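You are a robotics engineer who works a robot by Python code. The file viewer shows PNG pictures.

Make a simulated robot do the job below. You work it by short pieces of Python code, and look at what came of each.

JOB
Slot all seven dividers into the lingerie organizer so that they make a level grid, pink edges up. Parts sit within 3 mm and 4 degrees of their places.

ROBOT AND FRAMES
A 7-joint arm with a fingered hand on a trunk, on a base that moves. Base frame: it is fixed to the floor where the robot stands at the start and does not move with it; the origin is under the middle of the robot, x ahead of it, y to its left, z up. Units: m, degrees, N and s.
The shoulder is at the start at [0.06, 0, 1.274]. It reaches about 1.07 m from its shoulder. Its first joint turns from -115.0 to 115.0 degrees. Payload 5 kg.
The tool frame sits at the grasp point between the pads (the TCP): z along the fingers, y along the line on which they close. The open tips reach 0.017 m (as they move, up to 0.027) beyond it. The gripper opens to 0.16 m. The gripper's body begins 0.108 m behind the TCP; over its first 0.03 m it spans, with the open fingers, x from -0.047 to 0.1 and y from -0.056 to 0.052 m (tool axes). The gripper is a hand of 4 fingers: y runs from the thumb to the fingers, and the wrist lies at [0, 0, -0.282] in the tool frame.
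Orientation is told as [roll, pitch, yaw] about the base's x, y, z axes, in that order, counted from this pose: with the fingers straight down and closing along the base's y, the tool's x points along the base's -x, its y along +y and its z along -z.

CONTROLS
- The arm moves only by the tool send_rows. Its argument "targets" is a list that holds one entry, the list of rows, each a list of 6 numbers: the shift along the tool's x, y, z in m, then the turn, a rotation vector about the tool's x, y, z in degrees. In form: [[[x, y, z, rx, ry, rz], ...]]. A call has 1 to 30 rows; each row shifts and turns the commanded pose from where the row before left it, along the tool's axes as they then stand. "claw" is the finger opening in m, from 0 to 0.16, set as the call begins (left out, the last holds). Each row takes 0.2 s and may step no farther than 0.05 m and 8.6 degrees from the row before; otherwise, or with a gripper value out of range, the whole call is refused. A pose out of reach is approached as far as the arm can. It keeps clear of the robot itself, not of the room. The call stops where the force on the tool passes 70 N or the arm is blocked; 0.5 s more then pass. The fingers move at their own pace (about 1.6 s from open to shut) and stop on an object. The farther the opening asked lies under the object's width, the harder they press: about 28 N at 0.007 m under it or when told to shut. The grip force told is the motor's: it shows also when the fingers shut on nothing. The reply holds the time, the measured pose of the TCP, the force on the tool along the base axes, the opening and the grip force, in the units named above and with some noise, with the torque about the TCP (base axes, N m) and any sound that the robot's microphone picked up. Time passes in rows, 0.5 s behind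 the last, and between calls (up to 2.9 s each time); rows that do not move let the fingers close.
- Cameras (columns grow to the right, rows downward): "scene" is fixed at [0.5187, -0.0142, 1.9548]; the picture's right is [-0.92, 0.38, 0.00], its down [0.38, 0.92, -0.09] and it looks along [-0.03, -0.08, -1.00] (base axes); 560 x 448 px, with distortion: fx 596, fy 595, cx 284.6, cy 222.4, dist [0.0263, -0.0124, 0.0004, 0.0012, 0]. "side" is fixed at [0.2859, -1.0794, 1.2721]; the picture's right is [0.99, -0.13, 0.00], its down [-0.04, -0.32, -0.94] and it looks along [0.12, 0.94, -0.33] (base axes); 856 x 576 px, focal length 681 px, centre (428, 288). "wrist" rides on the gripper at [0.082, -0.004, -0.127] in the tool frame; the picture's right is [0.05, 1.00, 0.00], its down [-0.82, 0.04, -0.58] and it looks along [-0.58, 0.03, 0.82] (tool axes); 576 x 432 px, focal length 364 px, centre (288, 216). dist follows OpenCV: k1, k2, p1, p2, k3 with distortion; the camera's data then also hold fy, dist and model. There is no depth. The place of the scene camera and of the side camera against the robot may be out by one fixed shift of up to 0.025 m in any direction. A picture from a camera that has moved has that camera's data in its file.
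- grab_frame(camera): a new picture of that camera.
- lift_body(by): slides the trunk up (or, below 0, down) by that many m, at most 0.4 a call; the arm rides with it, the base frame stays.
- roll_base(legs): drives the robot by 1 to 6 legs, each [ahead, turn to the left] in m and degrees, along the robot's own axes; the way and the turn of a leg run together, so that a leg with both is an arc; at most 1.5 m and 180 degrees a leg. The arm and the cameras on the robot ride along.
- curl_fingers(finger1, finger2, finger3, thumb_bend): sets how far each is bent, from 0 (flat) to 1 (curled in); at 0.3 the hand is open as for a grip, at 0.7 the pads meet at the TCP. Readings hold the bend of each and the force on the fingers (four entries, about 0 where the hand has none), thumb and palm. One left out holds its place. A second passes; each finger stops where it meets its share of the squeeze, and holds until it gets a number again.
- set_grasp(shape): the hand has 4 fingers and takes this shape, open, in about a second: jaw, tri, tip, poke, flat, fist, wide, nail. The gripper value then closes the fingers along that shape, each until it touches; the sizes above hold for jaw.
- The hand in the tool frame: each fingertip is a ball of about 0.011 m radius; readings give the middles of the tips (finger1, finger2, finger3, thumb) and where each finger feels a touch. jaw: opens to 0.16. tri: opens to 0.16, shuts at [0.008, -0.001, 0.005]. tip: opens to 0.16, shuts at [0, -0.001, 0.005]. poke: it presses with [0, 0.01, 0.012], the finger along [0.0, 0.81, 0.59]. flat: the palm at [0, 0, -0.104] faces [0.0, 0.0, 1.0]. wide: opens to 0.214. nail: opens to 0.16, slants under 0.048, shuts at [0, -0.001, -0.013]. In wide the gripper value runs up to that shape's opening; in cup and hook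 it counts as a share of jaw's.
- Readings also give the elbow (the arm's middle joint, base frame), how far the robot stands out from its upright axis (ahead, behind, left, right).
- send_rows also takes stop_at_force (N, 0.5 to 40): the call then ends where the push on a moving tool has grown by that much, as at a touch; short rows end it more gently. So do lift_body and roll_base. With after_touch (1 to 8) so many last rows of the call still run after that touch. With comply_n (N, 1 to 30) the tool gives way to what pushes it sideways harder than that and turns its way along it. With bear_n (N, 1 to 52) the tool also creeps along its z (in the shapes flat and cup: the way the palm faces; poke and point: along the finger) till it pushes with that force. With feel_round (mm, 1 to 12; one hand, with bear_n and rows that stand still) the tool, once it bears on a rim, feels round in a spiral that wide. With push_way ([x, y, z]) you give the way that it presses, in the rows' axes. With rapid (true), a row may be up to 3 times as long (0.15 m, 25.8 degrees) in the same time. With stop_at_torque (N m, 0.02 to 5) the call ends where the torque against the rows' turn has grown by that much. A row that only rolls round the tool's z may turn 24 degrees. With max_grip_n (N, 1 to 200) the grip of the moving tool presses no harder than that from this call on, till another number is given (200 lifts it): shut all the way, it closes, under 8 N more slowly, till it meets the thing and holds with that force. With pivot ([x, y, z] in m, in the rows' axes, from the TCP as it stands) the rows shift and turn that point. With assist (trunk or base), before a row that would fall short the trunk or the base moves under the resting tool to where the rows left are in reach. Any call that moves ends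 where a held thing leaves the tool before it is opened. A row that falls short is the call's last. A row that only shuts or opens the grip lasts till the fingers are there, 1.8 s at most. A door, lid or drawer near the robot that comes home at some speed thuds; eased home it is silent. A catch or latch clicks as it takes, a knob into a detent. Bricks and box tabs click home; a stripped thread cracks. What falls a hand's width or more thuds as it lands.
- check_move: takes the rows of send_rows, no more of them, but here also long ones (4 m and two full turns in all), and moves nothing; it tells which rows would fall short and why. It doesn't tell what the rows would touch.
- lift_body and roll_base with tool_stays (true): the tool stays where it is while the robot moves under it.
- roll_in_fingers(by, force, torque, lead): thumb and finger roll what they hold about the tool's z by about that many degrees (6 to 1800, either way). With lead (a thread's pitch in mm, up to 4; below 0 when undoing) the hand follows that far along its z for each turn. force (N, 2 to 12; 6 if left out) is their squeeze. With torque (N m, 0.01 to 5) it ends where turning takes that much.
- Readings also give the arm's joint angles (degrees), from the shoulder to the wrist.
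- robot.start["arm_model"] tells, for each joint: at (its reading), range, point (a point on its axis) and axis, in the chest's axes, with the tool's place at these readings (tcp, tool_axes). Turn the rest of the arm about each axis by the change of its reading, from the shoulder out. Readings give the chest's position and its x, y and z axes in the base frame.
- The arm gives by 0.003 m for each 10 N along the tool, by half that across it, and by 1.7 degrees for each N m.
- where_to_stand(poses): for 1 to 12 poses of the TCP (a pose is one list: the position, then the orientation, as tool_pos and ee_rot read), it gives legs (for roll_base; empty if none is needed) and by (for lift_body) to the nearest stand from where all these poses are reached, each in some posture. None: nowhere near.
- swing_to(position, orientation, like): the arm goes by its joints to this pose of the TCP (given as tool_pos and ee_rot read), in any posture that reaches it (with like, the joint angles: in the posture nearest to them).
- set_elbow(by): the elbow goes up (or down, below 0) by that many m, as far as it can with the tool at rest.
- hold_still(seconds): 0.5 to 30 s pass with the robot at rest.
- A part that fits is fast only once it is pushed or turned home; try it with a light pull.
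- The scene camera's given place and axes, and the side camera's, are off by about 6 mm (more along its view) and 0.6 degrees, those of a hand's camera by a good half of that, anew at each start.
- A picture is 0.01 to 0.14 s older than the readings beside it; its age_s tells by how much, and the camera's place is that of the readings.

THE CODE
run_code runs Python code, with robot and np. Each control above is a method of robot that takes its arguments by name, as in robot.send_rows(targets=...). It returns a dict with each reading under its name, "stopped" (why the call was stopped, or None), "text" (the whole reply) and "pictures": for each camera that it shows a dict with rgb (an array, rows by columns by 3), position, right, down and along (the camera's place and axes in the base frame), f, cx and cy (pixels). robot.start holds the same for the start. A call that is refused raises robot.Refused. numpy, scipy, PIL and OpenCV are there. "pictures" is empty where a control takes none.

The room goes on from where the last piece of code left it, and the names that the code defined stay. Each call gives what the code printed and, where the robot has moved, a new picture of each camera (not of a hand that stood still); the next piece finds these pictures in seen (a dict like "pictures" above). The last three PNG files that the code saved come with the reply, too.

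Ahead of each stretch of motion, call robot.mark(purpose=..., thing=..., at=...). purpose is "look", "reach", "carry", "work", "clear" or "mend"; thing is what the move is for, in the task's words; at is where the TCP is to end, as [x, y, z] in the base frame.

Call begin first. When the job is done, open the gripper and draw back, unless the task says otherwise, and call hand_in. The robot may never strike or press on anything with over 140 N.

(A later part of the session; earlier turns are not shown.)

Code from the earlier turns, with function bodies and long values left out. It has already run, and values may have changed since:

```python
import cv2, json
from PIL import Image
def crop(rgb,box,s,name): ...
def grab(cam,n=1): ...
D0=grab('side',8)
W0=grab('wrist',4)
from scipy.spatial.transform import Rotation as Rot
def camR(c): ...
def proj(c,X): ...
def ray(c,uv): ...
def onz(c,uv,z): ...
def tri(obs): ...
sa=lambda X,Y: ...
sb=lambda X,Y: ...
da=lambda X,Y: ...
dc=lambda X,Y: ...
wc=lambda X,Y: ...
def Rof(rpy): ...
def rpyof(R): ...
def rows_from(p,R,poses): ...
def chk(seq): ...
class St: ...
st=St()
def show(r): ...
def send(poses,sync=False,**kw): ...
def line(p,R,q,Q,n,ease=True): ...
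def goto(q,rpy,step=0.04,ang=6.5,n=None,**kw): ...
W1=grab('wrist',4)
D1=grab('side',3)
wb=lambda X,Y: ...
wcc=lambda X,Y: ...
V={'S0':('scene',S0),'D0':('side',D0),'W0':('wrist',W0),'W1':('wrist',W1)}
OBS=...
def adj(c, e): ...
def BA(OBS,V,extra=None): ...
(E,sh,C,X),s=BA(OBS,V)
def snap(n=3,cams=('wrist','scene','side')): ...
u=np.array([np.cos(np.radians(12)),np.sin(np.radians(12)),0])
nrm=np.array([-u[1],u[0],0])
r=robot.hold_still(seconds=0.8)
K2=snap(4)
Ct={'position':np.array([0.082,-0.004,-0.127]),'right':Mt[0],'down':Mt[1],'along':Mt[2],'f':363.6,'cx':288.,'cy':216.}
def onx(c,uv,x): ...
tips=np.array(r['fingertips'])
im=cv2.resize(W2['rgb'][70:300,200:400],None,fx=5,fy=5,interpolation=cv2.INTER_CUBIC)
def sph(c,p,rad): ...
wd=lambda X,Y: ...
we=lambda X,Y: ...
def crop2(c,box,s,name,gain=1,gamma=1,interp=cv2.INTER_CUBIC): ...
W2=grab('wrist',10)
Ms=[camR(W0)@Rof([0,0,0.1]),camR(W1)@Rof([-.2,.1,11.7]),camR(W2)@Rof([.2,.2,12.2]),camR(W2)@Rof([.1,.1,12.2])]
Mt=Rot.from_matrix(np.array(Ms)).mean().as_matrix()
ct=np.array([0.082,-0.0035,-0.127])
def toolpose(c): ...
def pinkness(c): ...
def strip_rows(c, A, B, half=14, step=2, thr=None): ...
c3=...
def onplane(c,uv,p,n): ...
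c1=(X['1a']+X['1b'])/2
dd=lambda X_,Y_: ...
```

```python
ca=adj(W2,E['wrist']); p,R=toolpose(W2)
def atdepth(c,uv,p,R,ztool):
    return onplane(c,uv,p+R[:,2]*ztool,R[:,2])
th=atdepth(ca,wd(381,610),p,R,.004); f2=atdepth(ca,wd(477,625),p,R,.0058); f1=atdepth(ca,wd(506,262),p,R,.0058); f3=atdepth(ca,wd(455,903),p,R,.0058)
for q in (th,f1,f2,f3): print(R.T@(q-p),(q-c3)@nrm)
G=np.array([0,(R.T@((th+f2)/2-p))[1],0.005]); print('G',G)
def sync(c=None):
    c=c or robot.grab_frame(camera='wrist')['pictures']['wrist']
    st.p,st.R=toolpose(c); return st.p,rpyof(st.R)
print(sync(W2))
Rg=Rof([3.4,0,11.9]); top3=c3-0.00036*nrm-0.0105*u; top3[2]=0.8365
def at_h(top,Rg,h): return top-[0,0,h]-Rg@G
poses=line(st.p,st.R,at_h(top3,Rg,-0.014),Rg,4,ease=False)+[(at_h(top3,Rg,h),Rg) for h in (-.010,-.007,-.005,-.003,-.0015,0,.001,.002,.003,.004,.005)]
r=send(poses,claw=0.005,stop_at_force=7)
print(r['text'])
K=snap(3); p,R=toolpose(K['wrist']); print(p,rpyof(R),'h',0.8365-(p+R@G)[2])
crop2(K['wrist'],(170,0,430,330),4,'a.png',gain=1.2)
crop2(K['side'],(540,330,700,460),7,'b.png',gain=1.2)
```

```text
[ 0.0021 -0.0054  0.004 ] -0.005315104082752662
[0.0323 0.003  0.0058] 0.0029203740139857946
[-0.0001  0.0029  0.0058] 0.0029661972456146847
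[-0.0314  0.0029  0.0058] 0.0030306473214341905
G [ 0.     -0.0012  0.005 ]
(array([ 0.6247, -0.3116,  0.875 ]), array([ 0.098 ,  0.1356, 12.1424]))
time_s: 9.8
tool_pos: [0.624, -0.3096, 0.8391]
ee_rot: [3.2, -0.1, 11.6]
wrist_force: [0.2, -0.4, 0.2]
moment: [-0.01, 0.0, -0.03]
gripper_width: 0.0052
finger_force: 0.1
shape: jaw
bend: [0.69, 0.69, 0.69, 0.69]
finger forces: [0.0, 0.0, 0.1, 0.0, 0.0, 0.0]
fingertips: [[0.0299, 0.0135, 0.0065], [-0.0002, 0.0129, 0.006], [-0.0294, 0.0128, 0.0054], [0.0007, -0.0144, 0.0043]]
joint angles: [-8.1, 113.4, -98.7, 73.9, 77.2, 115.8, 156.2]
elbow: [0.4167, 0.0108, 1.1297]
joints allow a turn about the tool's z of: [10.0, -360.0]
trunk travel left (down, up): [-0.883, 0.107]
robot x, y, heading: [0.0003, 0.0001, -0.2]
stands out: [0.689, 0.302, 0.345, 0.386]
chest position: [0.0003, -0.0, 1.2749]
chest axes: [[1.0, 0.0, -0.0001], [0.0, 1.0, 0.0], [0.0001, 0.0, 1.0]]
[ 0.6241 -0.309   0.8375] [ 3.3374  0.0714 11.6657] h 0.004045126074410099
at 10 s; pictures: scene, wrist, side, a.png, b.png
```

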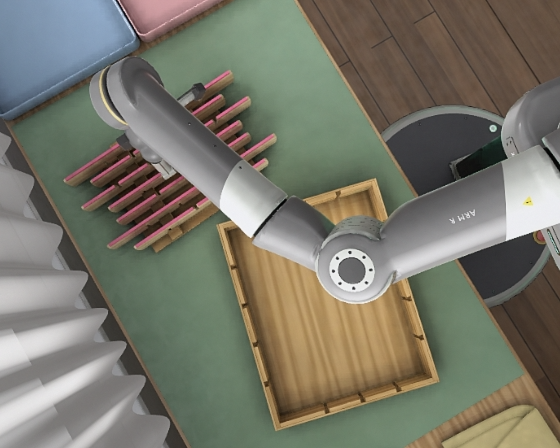

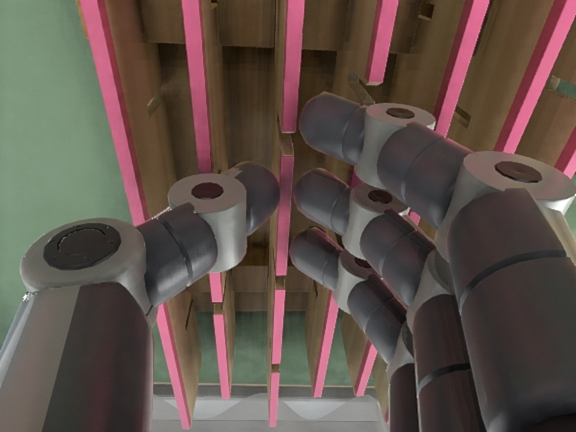

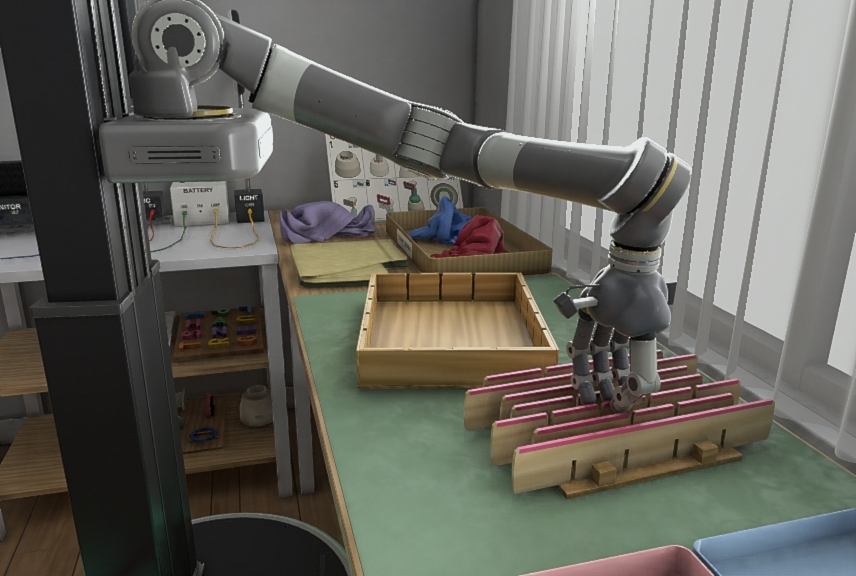

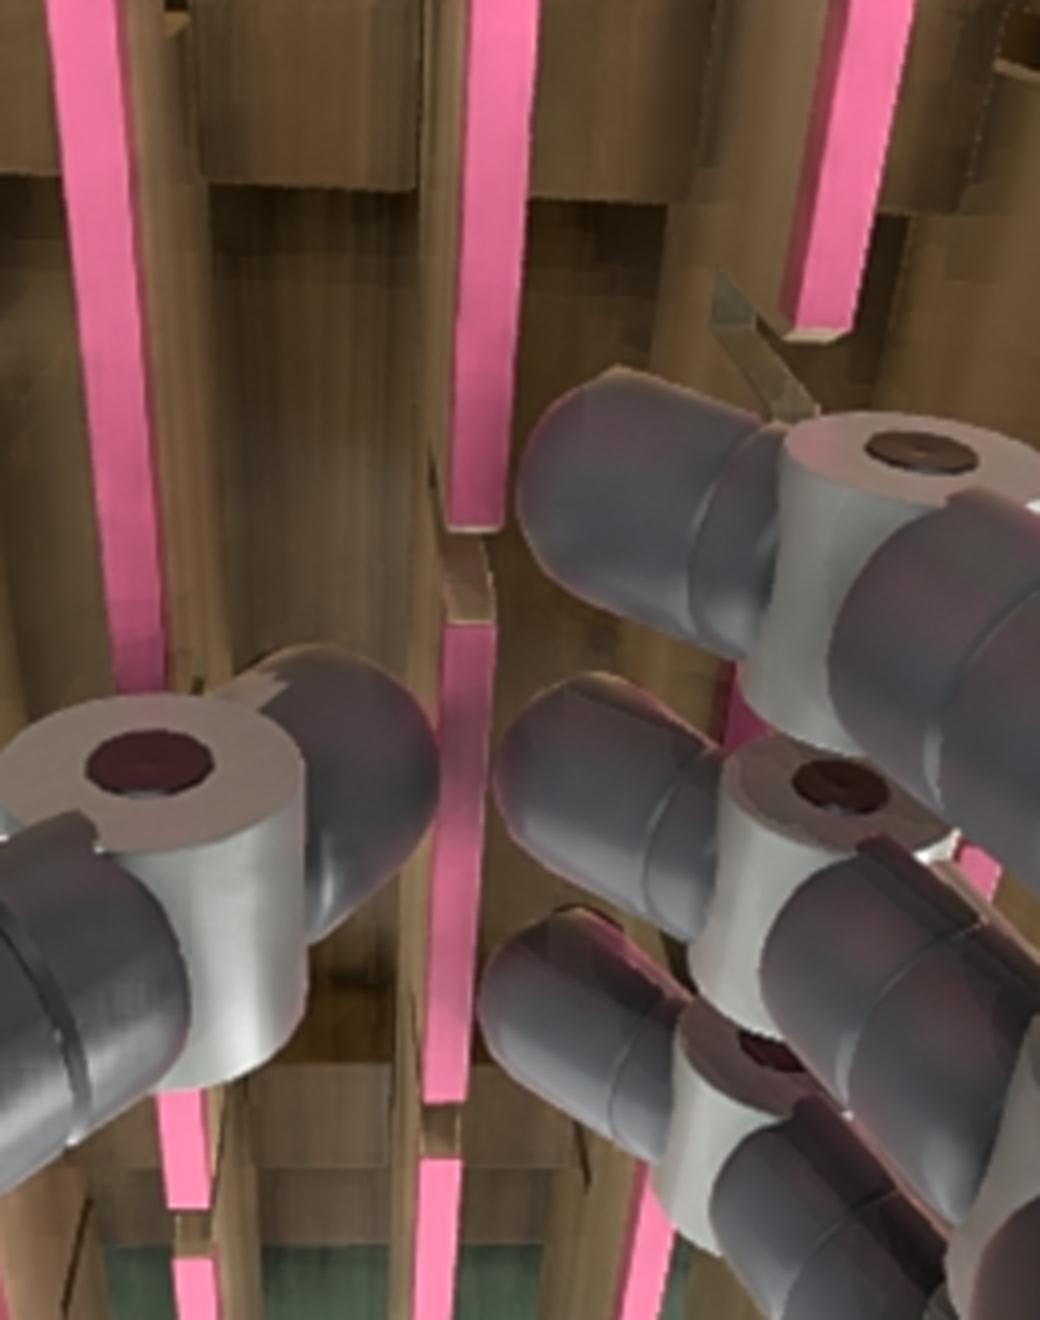

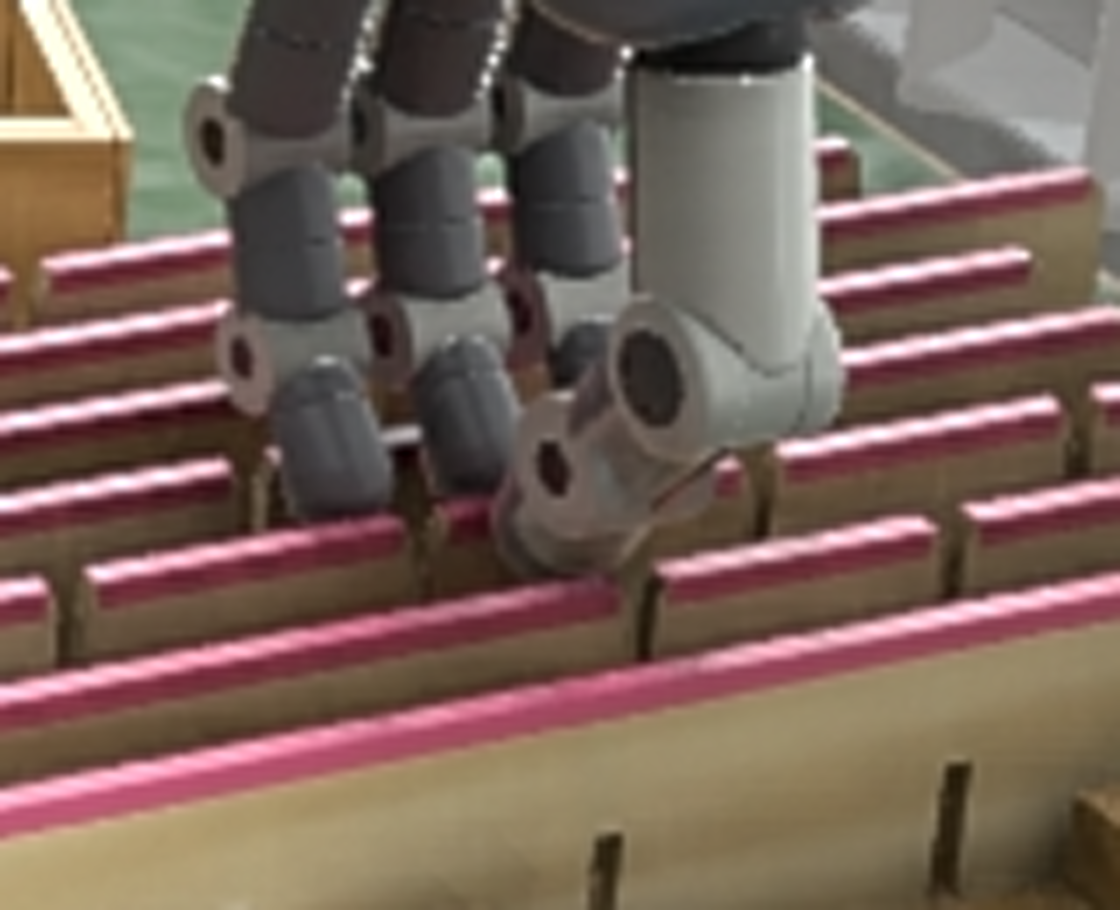

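```python
W3=grab('wrist',4)
V['W2']=('wrist',W2); V['W3']=('wrist',W3)
crop2(W3,(150,270,410,432),5,'a.png',gain=1.2)
crop2(W2,(150,270,410,432),5,'b.png',gain=1.2)
ca=adj(W3,E['wrist'])
wf=lambda X_,Y_:np.array([170+X_/4,Y_/4])
for uv in [wf(476,526),wf(470,623),wf(446,1102),wf(440,1160),wf(188,1208),wf(195,1259),wf(823,329)]:
    q=onz(ca,uv,0.8365); print(q,(q-c3)@np.c_[u,nrm])
for a,b in [(wd(458,152),wf(476,526)),(wd(450,258),wf(470,623)),(wd(418,803),wf(446,1102)),(wd(411,869),wf(440,1160))]:
    print(tri([(adj(W2,E['wrist']),a),(ca,b)]))
```

```text
[ 0.5946 -0.3166  0.8365] [-0.041   0.0014]
[ 0.6043 -0.3146  0.8365] [-0.0312  0.0013]
[ 0.6667 -0.3012  0.8365] [0.0327 0.0015]
[ 0.6766 -0.2994  0.8365] [0.0428 0.0011]
[ 0.6916 -0.3288  0.8365] [ 0.0513 -0.0307]
[ 0.7011 -0.3265  0.8365] [ 0.0611 -0.0304]
[ 0.5702 -0.2919  0.8365] [-0.0598  0.0306]
(array([ 0.5927, -0.3183,  0.8432]), [array([ 1.8, -0.9]), array([-2.2,  1.2])])
(array([ 0.603 , -0.3161,  0.8407]), [array([ 1.9, -0.8]), array([-2.3,  1.1])])
(array([ 0.6693, -0.3014,  0.8344]), [array([ 1.7, -0.4]), array([-1.9,  0.5])])
(array([ 0.6782, -0.2999,  0.8355]), [array([ 1.6, -0.3]), array([-1.8,  0.5])])
at 10 s; pictures: a.png, b.png
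```

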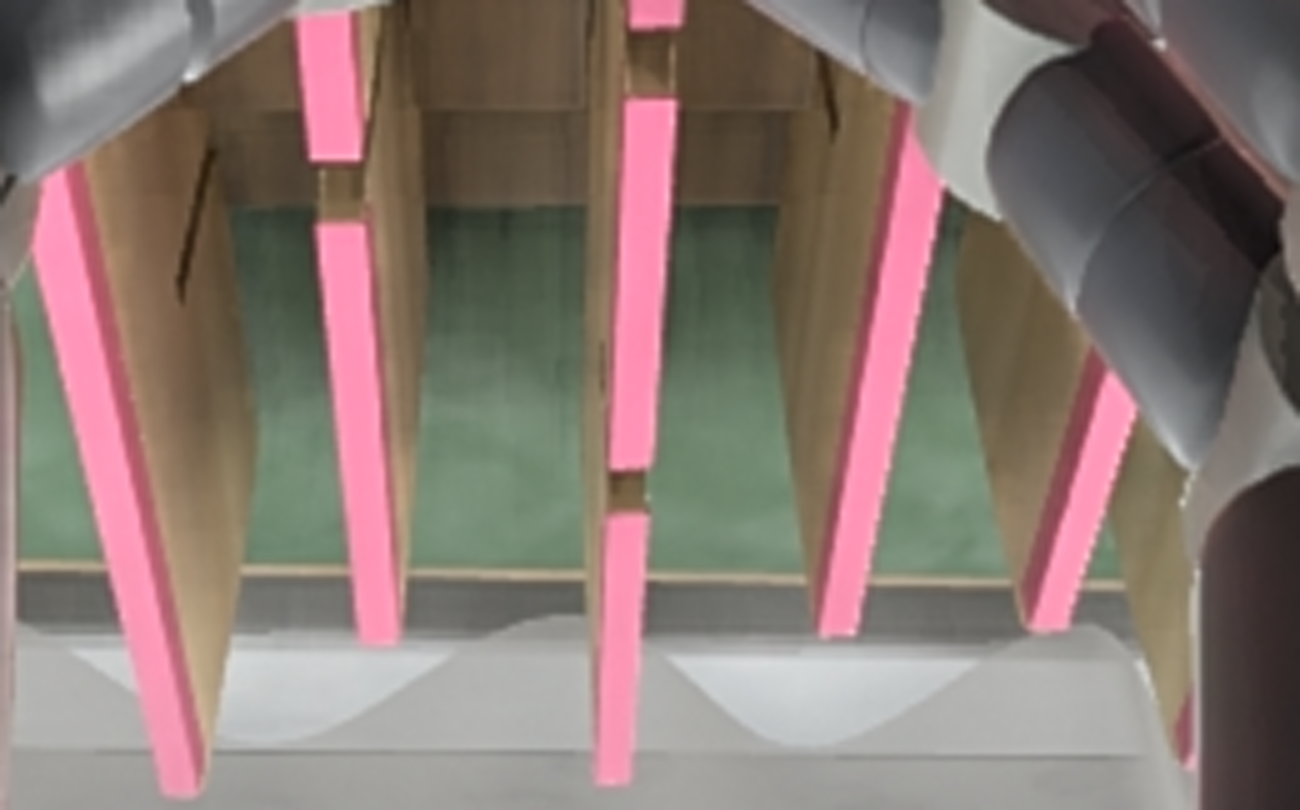

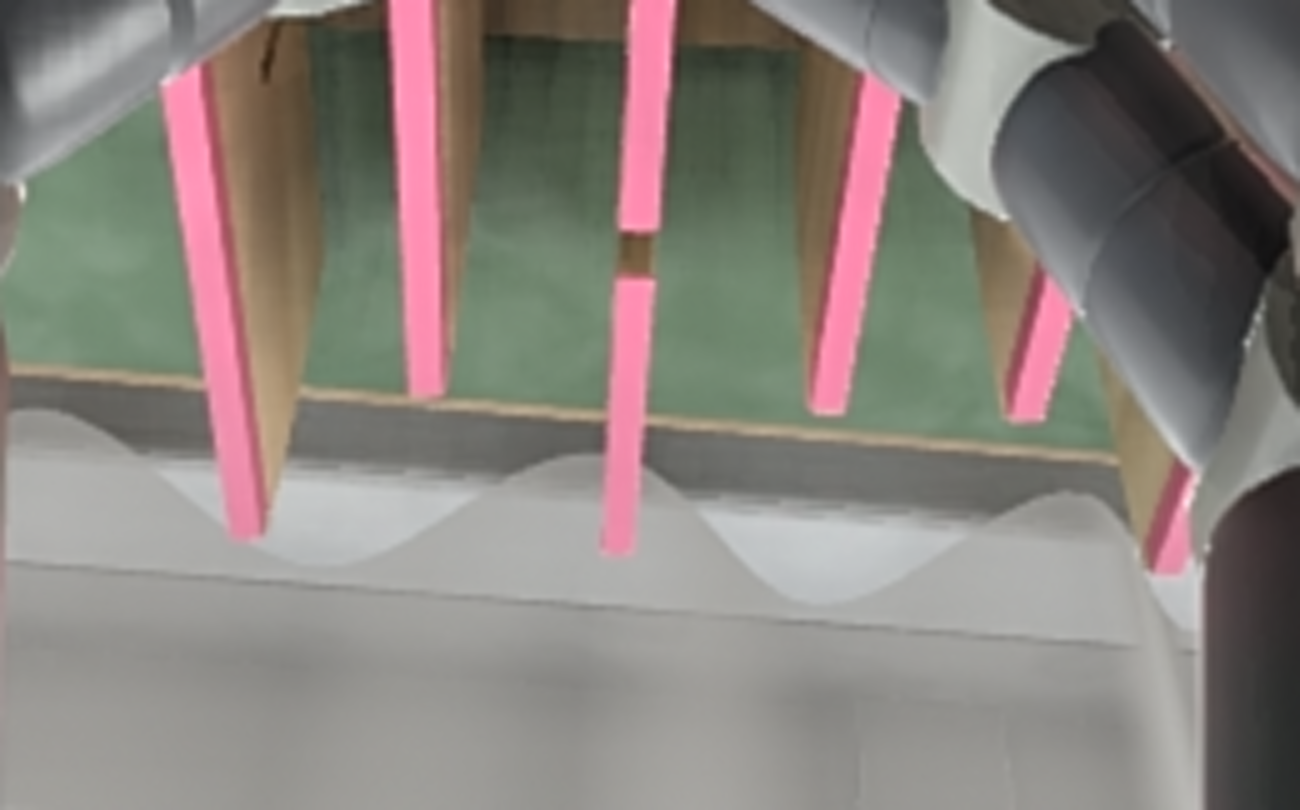

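```python
def overlay_tips(cs,cimg,cw,tips,box,s,gain=1.3):
    p,R=toolpose(cw); im=crop2(cimg,box,s,None,gain=gain)
    for t,rad in zip(tips,[.0107,.0107,.0107,.013]):
        q=(sph(cs,p+R@np.array(t),rad)-box[:2])*s
        cv2.polylines(im,[q.astype(np.int32)],False,(255,255,0),1)
    return im
To=[[.03,.0905,.0064],[0,.0905,.0064],[-.03,.0905,.0064],[-.001,-.0926,.0047]]
Tc=[[.03,.0135,.0058],[0,.0135,.0058],[-.03,.0135,.0058],[0,-.0178,.004]]
Tc2=[[.03,.013,.0058],[0,.013,.0058],[-.03,.013,.0058],[0,-.0148,.004]]
a=overlay_tips(C['D0'],D0,W0,To,(45,325,165,395),10)
b=overlay_tips(C['D0'],D1,W1,To,(440,265,560,355),10)
Image.fromarray(np.vstack([a,b])).save('a.png')
a=overlay_tips(C['D0'],K2['side'],W2,Tc,(565,345,665,400),12)
b=overlay_tips(C['D0'],K['side'],W3,Tc2,(565,365,665,420),12)
Image.fromarray(np.vstack([a,b])).save('b.png')
crop2(W3,(215,80,445,290),6,'c.png',gain=1.6)
```

```text
at 10 s; pictures: a.png, b.png, c.png
```

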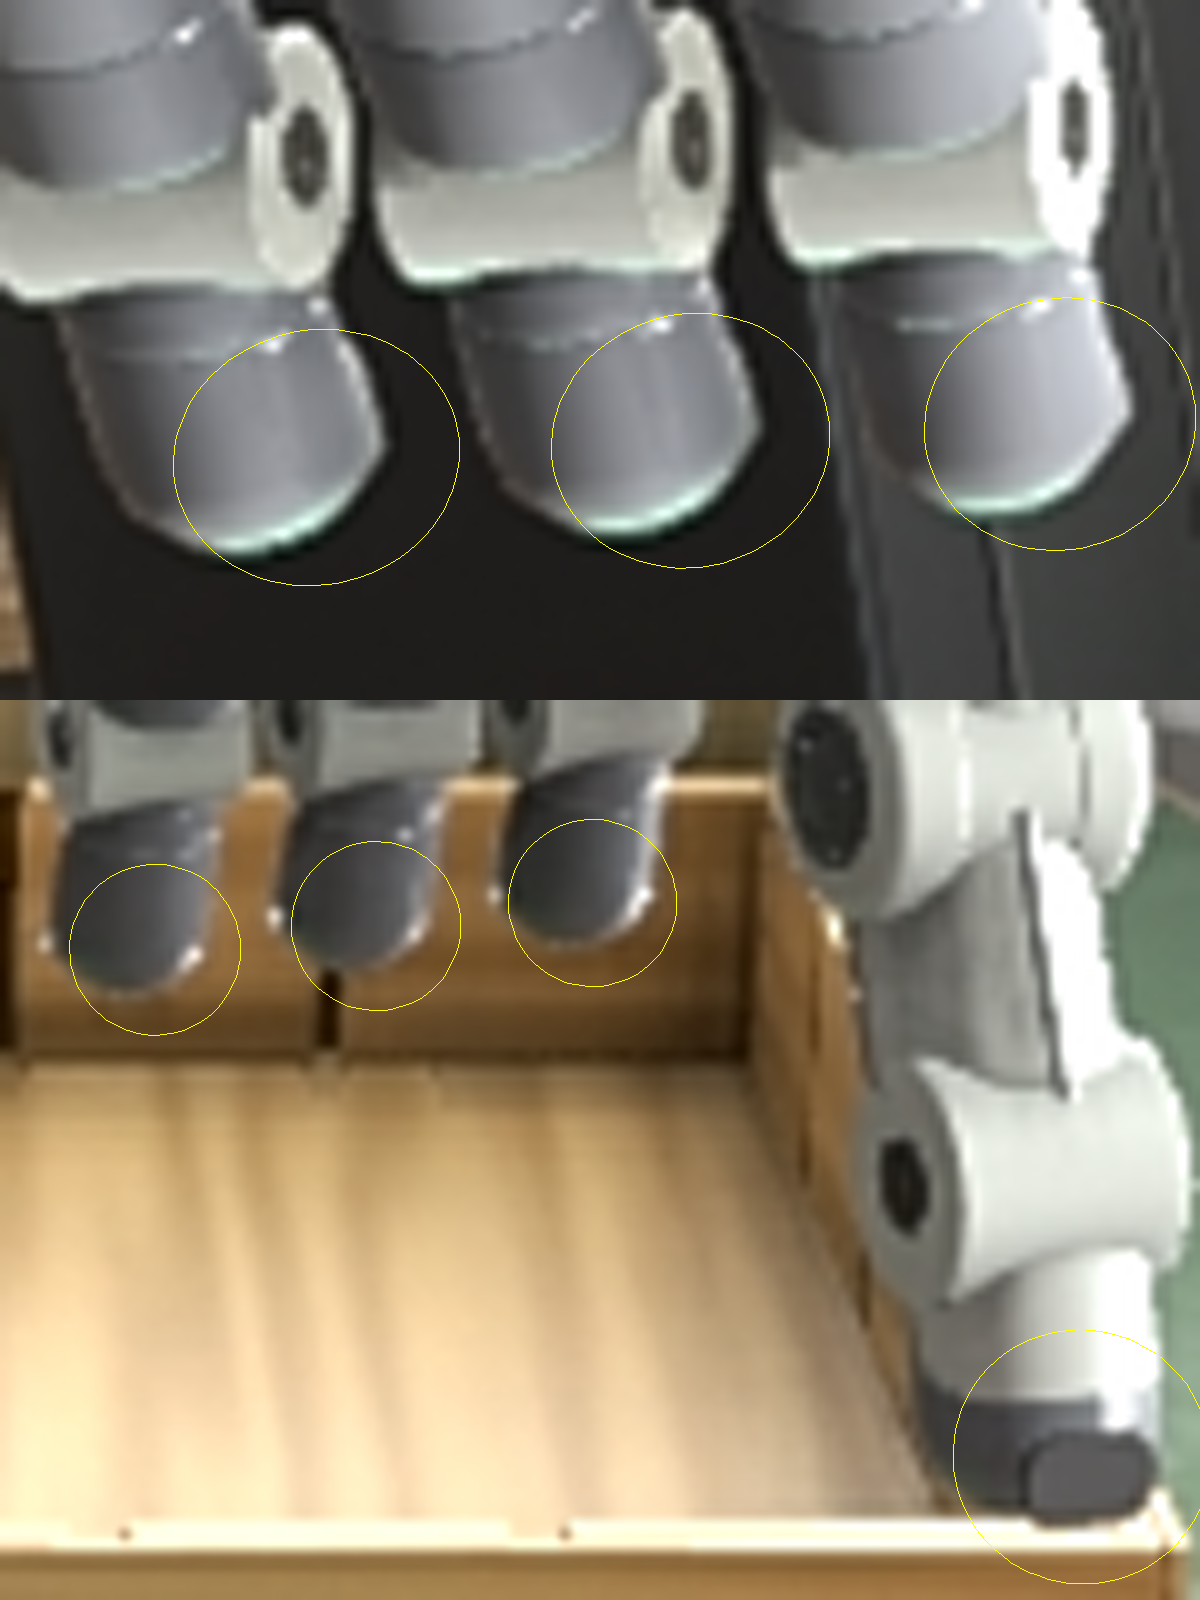

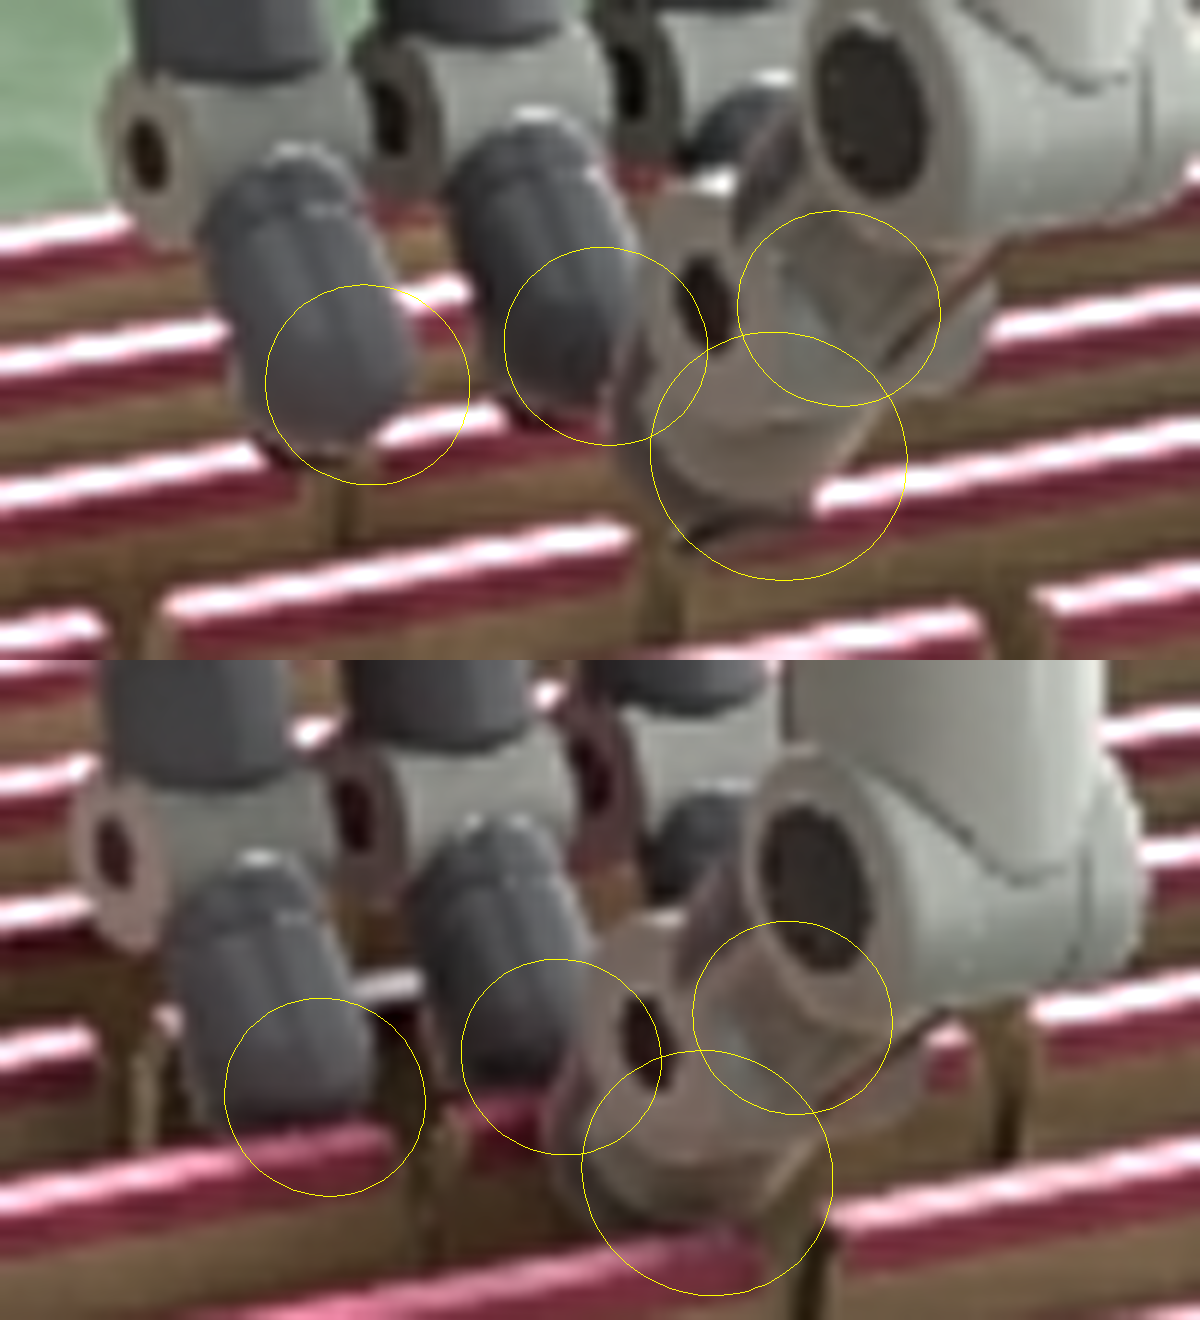

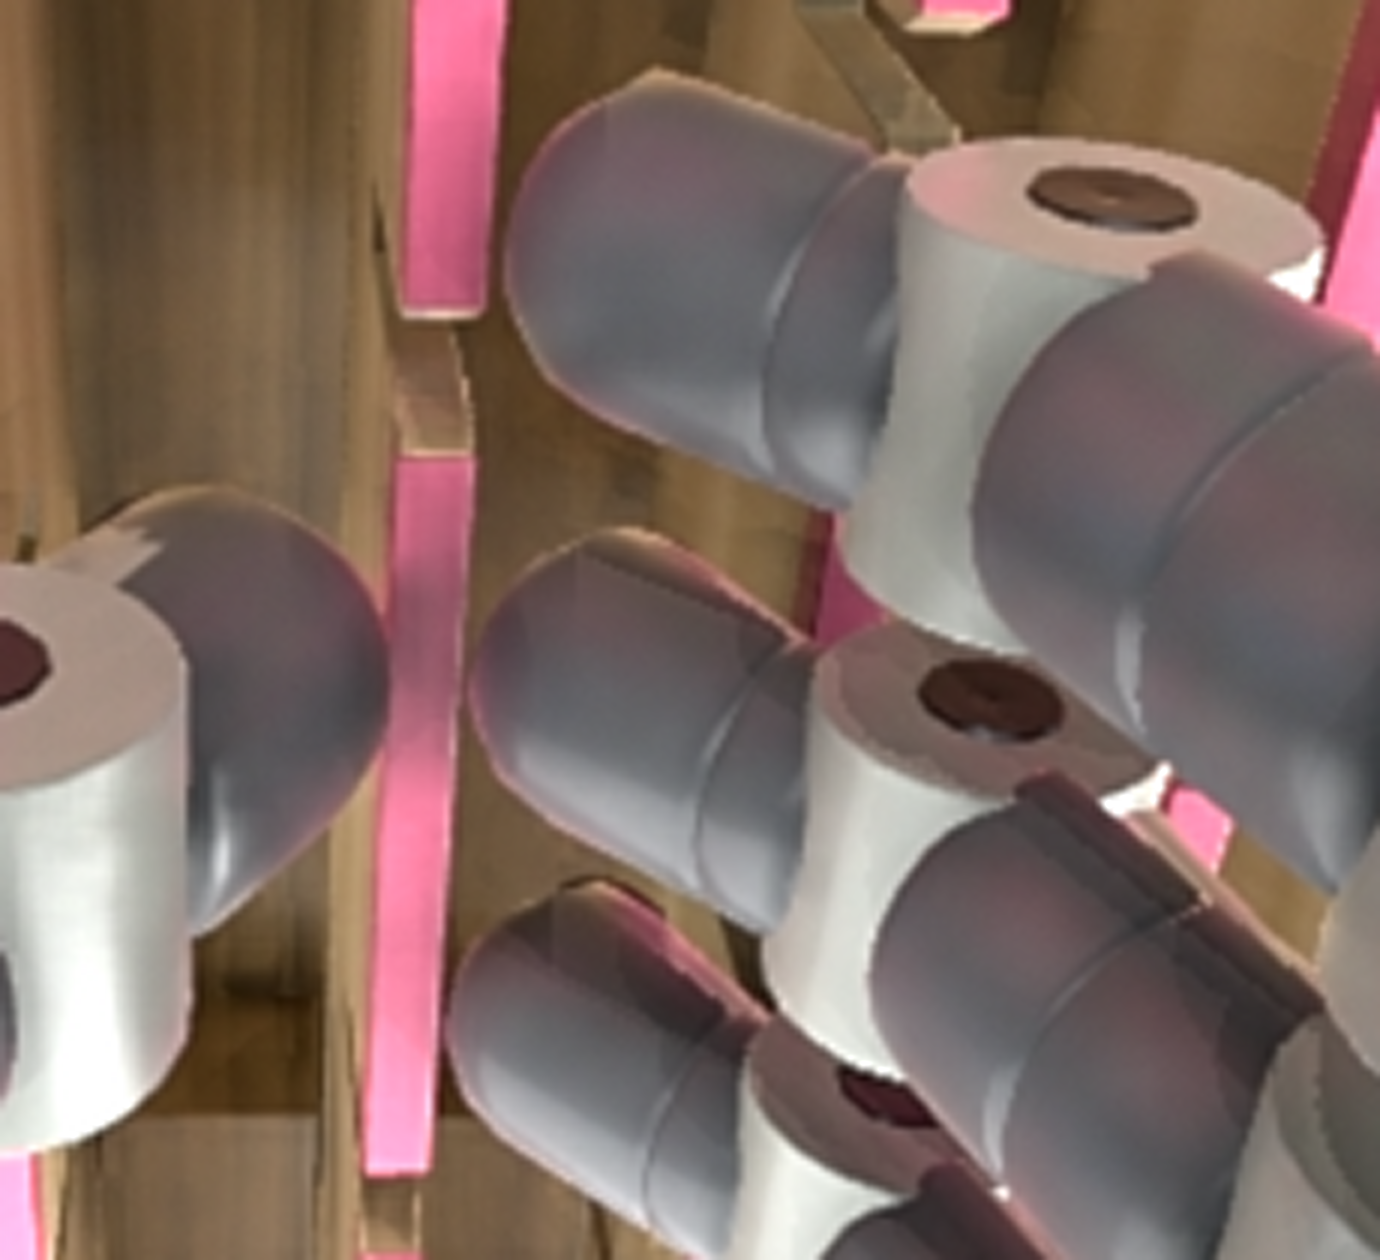

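```python
V['D1']=('side',D1); V['D2']=('side',K2['side']); V['D3']=('side',K['side'])
wg=lambda X_,Y_:np.array([150+X_/5,270+Y_/5])
OBS+=[('W2','1b',wg(247,541),.4),('W2','2b',wg(427,398),.4),('W2','3b',wg(617,555),.4),('W2','4b',wg(827,414),.4),('W2','5b',wg(1025,421),.4),('W2','6b',wg(1166,574),.6),
      ('W3','1b',wg(180,796),.4),('W3','5b',wg(1050,631),.4)]
# slot mouths of divider 3 (pink ends), seen in W1 and W2
wa=lambda X_,Y_:np.array([100+X_/3,Y_/3])
OBS+=[('W1','3s1',wa(571,707),.5),('W2','3s1',wd(458,152),.4),('W1','3s2',wcc(538,17),.4),('W2','3s2',wd(450,258),.4),('W1','3s3',wcc(519,290),.4),('W2','3s3',wd(418,803),.4),
      ('W1','3s4',wcc(516,324),.4),('W2','3s4',wd(411,869),.4),('W1','3s5',wcc(503,546),.4),('W2','3s5',wg(638,233),.4),('W1','3s6',wcc(497,575),.4),('W2','3s6',wg(635,278),.4)]
# joint caps of the hand as tie points
e2=lambda X_,Y_:np.array([565+X_/12,345+Y_/12]); e3=lambda X_,Y_:np.array([565+X_/12,365+(Y_-660)/12])
OBS+=[('W2','h2f1',np.array([402.9,112.9]),.5),('W2','h2f2',np.array([381.7,196.3]),.5),('W2','h2t',np.array([202.9,190.4]),.5),('D2','h2f1',e2(148,155),.4),('D2','h2f2',e2(392,122),.4),('D2','h2t',e2(705,305),.4),
      ('W3','h3f1',np.array([215+1112/6,80+198/6]),.5),('W3','h3f2',np.array([215+990/6,80+700/6]),.5),('W3','h3t',np.array([170+150/4,763/4]),.5),('D3','h3f1',e3(113,852),.4),('D3','h3f2',e3(353,815),.4),('D3','h3t',e3(647,1043),.4)]
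TIPOBS=[('D0',W0,To[0],(45+24.2,325+42.6),.7),('D0',W0,To[1],(45+61.8,325+41.0),.7),('D0',W0,To[2],(45+99.0,325+39.3),.7),
 ('D1',W1,To[0],(440+12.7,265+21.2),.6),('D1',W1,To[1],(440+35.0,265+18.7),.6),('D1',W1,To[2],(440+57.3,265+16.5),.6),('D2',W2,Tc[0],e2(323,355),.7),
 ('W2',W2,Tc[0],wd(645,262),1.5),('W2',W2,Tc[1],wd(600,620),1.5),('W2',W2,Tc[2],wd(565,895),1.5),('W2',W2,Tc[3],wd(226,610),1.5)]
def extra(E,sh,C,X):
    r=[]
    for v,cw,t,uv,s in TIPOBS:
        p,R=toolpose(cw); r.append((proj(C[v],p+R@np.array(t))[0]-uv)/s)
    for k,cw in (('h2',W2),('h3',W3)):
        p,R=toolpose(cw); r.append((R.T@(X[k+'f1']-X[k+'f2'])-[.03,0,0])/.0003)
    return np.concatenate(r)
(E,sh,C,X),s=BA(OBS,V,extra)
print(s.cost,len(s.fun),E,sh); print(np.sqrt(np.diag(np.linalg.inv(s.jac.T@s.jac)))[:24])
print(extra(E,sh,C,X).round(1))
for i in range(1,8):
    a,b=X[f'{i}a'],X[f'{i}b']; print(i,a,b,(a+b)/2,round(np.linalg.norm(b-a),4),round(np.degrees(np.arctan2(*(b-a)[1::-1])),2))
for k in X:
    if k[0]=='c': print(k,X[k])
p,R=toolpose(W3)
for k in ('h3f1','h3f2','h3t'): print(k,R.T@(X[k]-p))
print('h',X['3a'][2]-(p+R@G)[2], 'along',(p-(X['3a']+X['3b'])/2)@u)
```

```text
64.5768622294683 243 {'wrist': array([ 0.0008, -0.0006,  0.0066,  0.0027,  0.0046,  0.0115]), 'scene': array([-0.0023,  0.0015,  0.002 , -0.0009,  0.0062,  0.0048]), 'side': array([-0.0032, -0.0012,  0.0004,  0.0023, -0.0036,  0.0104])} [-0.0045  0.0131 -0.0104]
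[0.0003 0.0003 0.0006 0.0007 0.0009 0.0012 0.0043 0.0043 0.0037 0.0042 0.0041 0.0016 0.0042 0.0037 0.0041 0.0018 0.0018 0.0012 0.0041 0.0042 0.0036 0.0005
 0.0004 0.0006]
[ 0.6 -0.7  0.7 -0.7  0.7 -0.5 -1.2  1.2 -1.4  1.5 -2.3  1.4  0.4  0.1 -0.2  1.2 -0.1  0.1 -0.1  0.4 -1.4  0.2  1.2  0.7  0.2  0.5  0.2  0.2]
1 [ 0.4708 -0.405   0.8319] [ 0.8361 -0.328   0.8319] [ 0.6534 -0.3665  0.8319] 0.3733 11.91
2 [ 0.5037 -0.3678  0.8318] [ 0.7909 -0.3067  0.8321] [ 0.6473 -0.3373  0.832 ] 0.2936 12.01
3 [ 0.4586 -0.3471  0.8319] [ 0.824  -0.2689  0.832 ] [ 0.6413 -0.308   0.832 ] 0.3737 12.08
4 [ 0.4909 -0.3096  0.8318] [ 0.778  -0.2478  0.8319] [ 0.6344 -0.2787  0.8318] 0.2937 12.15
5 [ 0.4848 -0.2805  0.8318] [ 0.7712 -0.2184  0.8316] [ 0.628  -0.2495  0.8317] 0.293 12.24
6 [ 0.4396 -0.2601  0.8318] [ 0.8045 -0.1807  0.8318] [ 0.6221 -0.2204  0.8318] 0.3734 12.27
7 [ 0.4722 -0.2223  0.8317] [ 0.759  -0.1599  0.8317] [ 0.6156 -0.1911  0.8317] 0.2934 12.28
c_back_far [0.6439 0.2483 0.8281]
c_back_robot [0.3345 0.2792 0.8279]
c_near_far [ 0.6036 -0.1401  0.8282]
c_near_robot [ 0.2935 -0.1089  0.8281]
h3f1 [ 0.0418  0.0325 -0.0123]
h3f2 [ 0.0117  0.0325 -0.0124]
h3t [ 0.0138 -0.0269 -0.0182]
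h -0.0005689044931536102 along -0.017069734606463525
at 10 s; pictures: none, as the robot has not moved
```

```python
print(sync(W3))
p=st.p.copy(); Rn=Rof([3.4,0,11.95])
poses=[(p+(np.array([0,0,-.0055])-0.001*nrm)*t,Rn) for t in np.linspace(0,1,6)[1:]]
r=send(poses,stop_at_force=7)
print(r['text'])
K=snap(3); p,R=toolpose(K['wrist']); print(p,rpyof(R),'h',0.8319-(p+R@G)[2])
crop2(K['wrist'],(170,0,430,330),4,'a.png',gain=1.2)
crop2(K['side'],(540,330,700,460),7,'b.png',gain=1.2)
ca=adj(K['wrist'],E['wrist'])
def lateral(c,ca,A,B,z,ref):
    s_=strip_rows(ca,A,B,half=22)
    M=np.array([onz(ca,((a+b)/2,v),z) for v,a,b in s_]); al=(M-ref)@u
    k=np.polyfit(al,(M-ref)@nrm,1); return round(np.degrees(k[0]),2),round(k[1]*1e3,2),len(al)
c3=(X['3a']+X['3b'])/2
for i in (2,3,4):
    print(i,[lateral(w,adj(w,E['wrist']),X[f'{i}a'],X[f'{i}b'],.8319,c3) for w in (W2,W3,K['wrist'])])
```

```text
(array([ 0.6241, -0.309 ,  0.8375]), array([ 3.3374,  0.0714, 11.6657]))
time_s: 11.2
tool_pos: [0.6246, -0.3111, 0.832]
ee_rot: [3.3, -0.1, 12.0]
wrist_force: [1.2, -1.4, 2.2]
moment: [0.06, 0.06, 0.03]
gripper_width: 0.0052
finger_force: 0.1
shape: jaw
bend: [0.69, 0.69, 0.69, 0.69]
finger forces: [1.0, 0.9, 0.0, 0.0, 0.3, 0.1]
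fingertips: [[0.0299, 0.0135, 0.0065], [-0.0002, 0.0129, 0.006], [-0.0294, 0.0128, 0.0054], [0.0007, -0.0144, 0.0043]]
touch: [[0.0304, 0.0303, 0.0028], [0.0001, 0.0306, 0.0041], -, [0.0, -0.0233, 0.0011]]
joint angles: [-7.7, 113.7, -98.4, 73.1, 77.9, 114.9, 156.4]
elbow: [0.4188, 0.0105, 1.1246]
joints allow a turn about the tool's z of: [0.0, -360.0]
trunk travel left (down, up): [-0.883, 0.107]
robot x, y, heading: [0.0003, 0.0001, -0.2]
stands out: [0.689, 0.302, 0.345, 0.388]
chest position: [0.0002, -0.0, 1.2749]
chest axes: [[1.0, 0.0, 0.0], [0.0, 1.0, 0.0], [0.0, 0.0, 1.0]]
[ 0.624  -0.3106  0.8312] [ 3.2947 -0.0095 12.0771] h 0.005736825724097616
Traceback (most recent call last):
  File "code17", line 17, in <module>
    print(i,[lateral(w,adj(w,E['wrist']),X[f'{i}a'],X[f'{i}b'],.8319,c3) for w in (W2,W3,K['wrist'])])
             ~~~~~~~^^^^^^^^^^^^^^^^^^^^^^^^^^^^^^^^^^^^^^^^^^^^^^^^^^^^
  File "code17", line 13, in lateral
    M=np.array([onz(ca,((a+b)/2,v),z) for v,a,b in s_]); al=(M-ref)@u
                                                             ~^~~~
ValueError: operands could not be broadcast together with shapes (0,) (3,)
at 11 s; pictures: scene, wrist, side, a.png, b.png
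```

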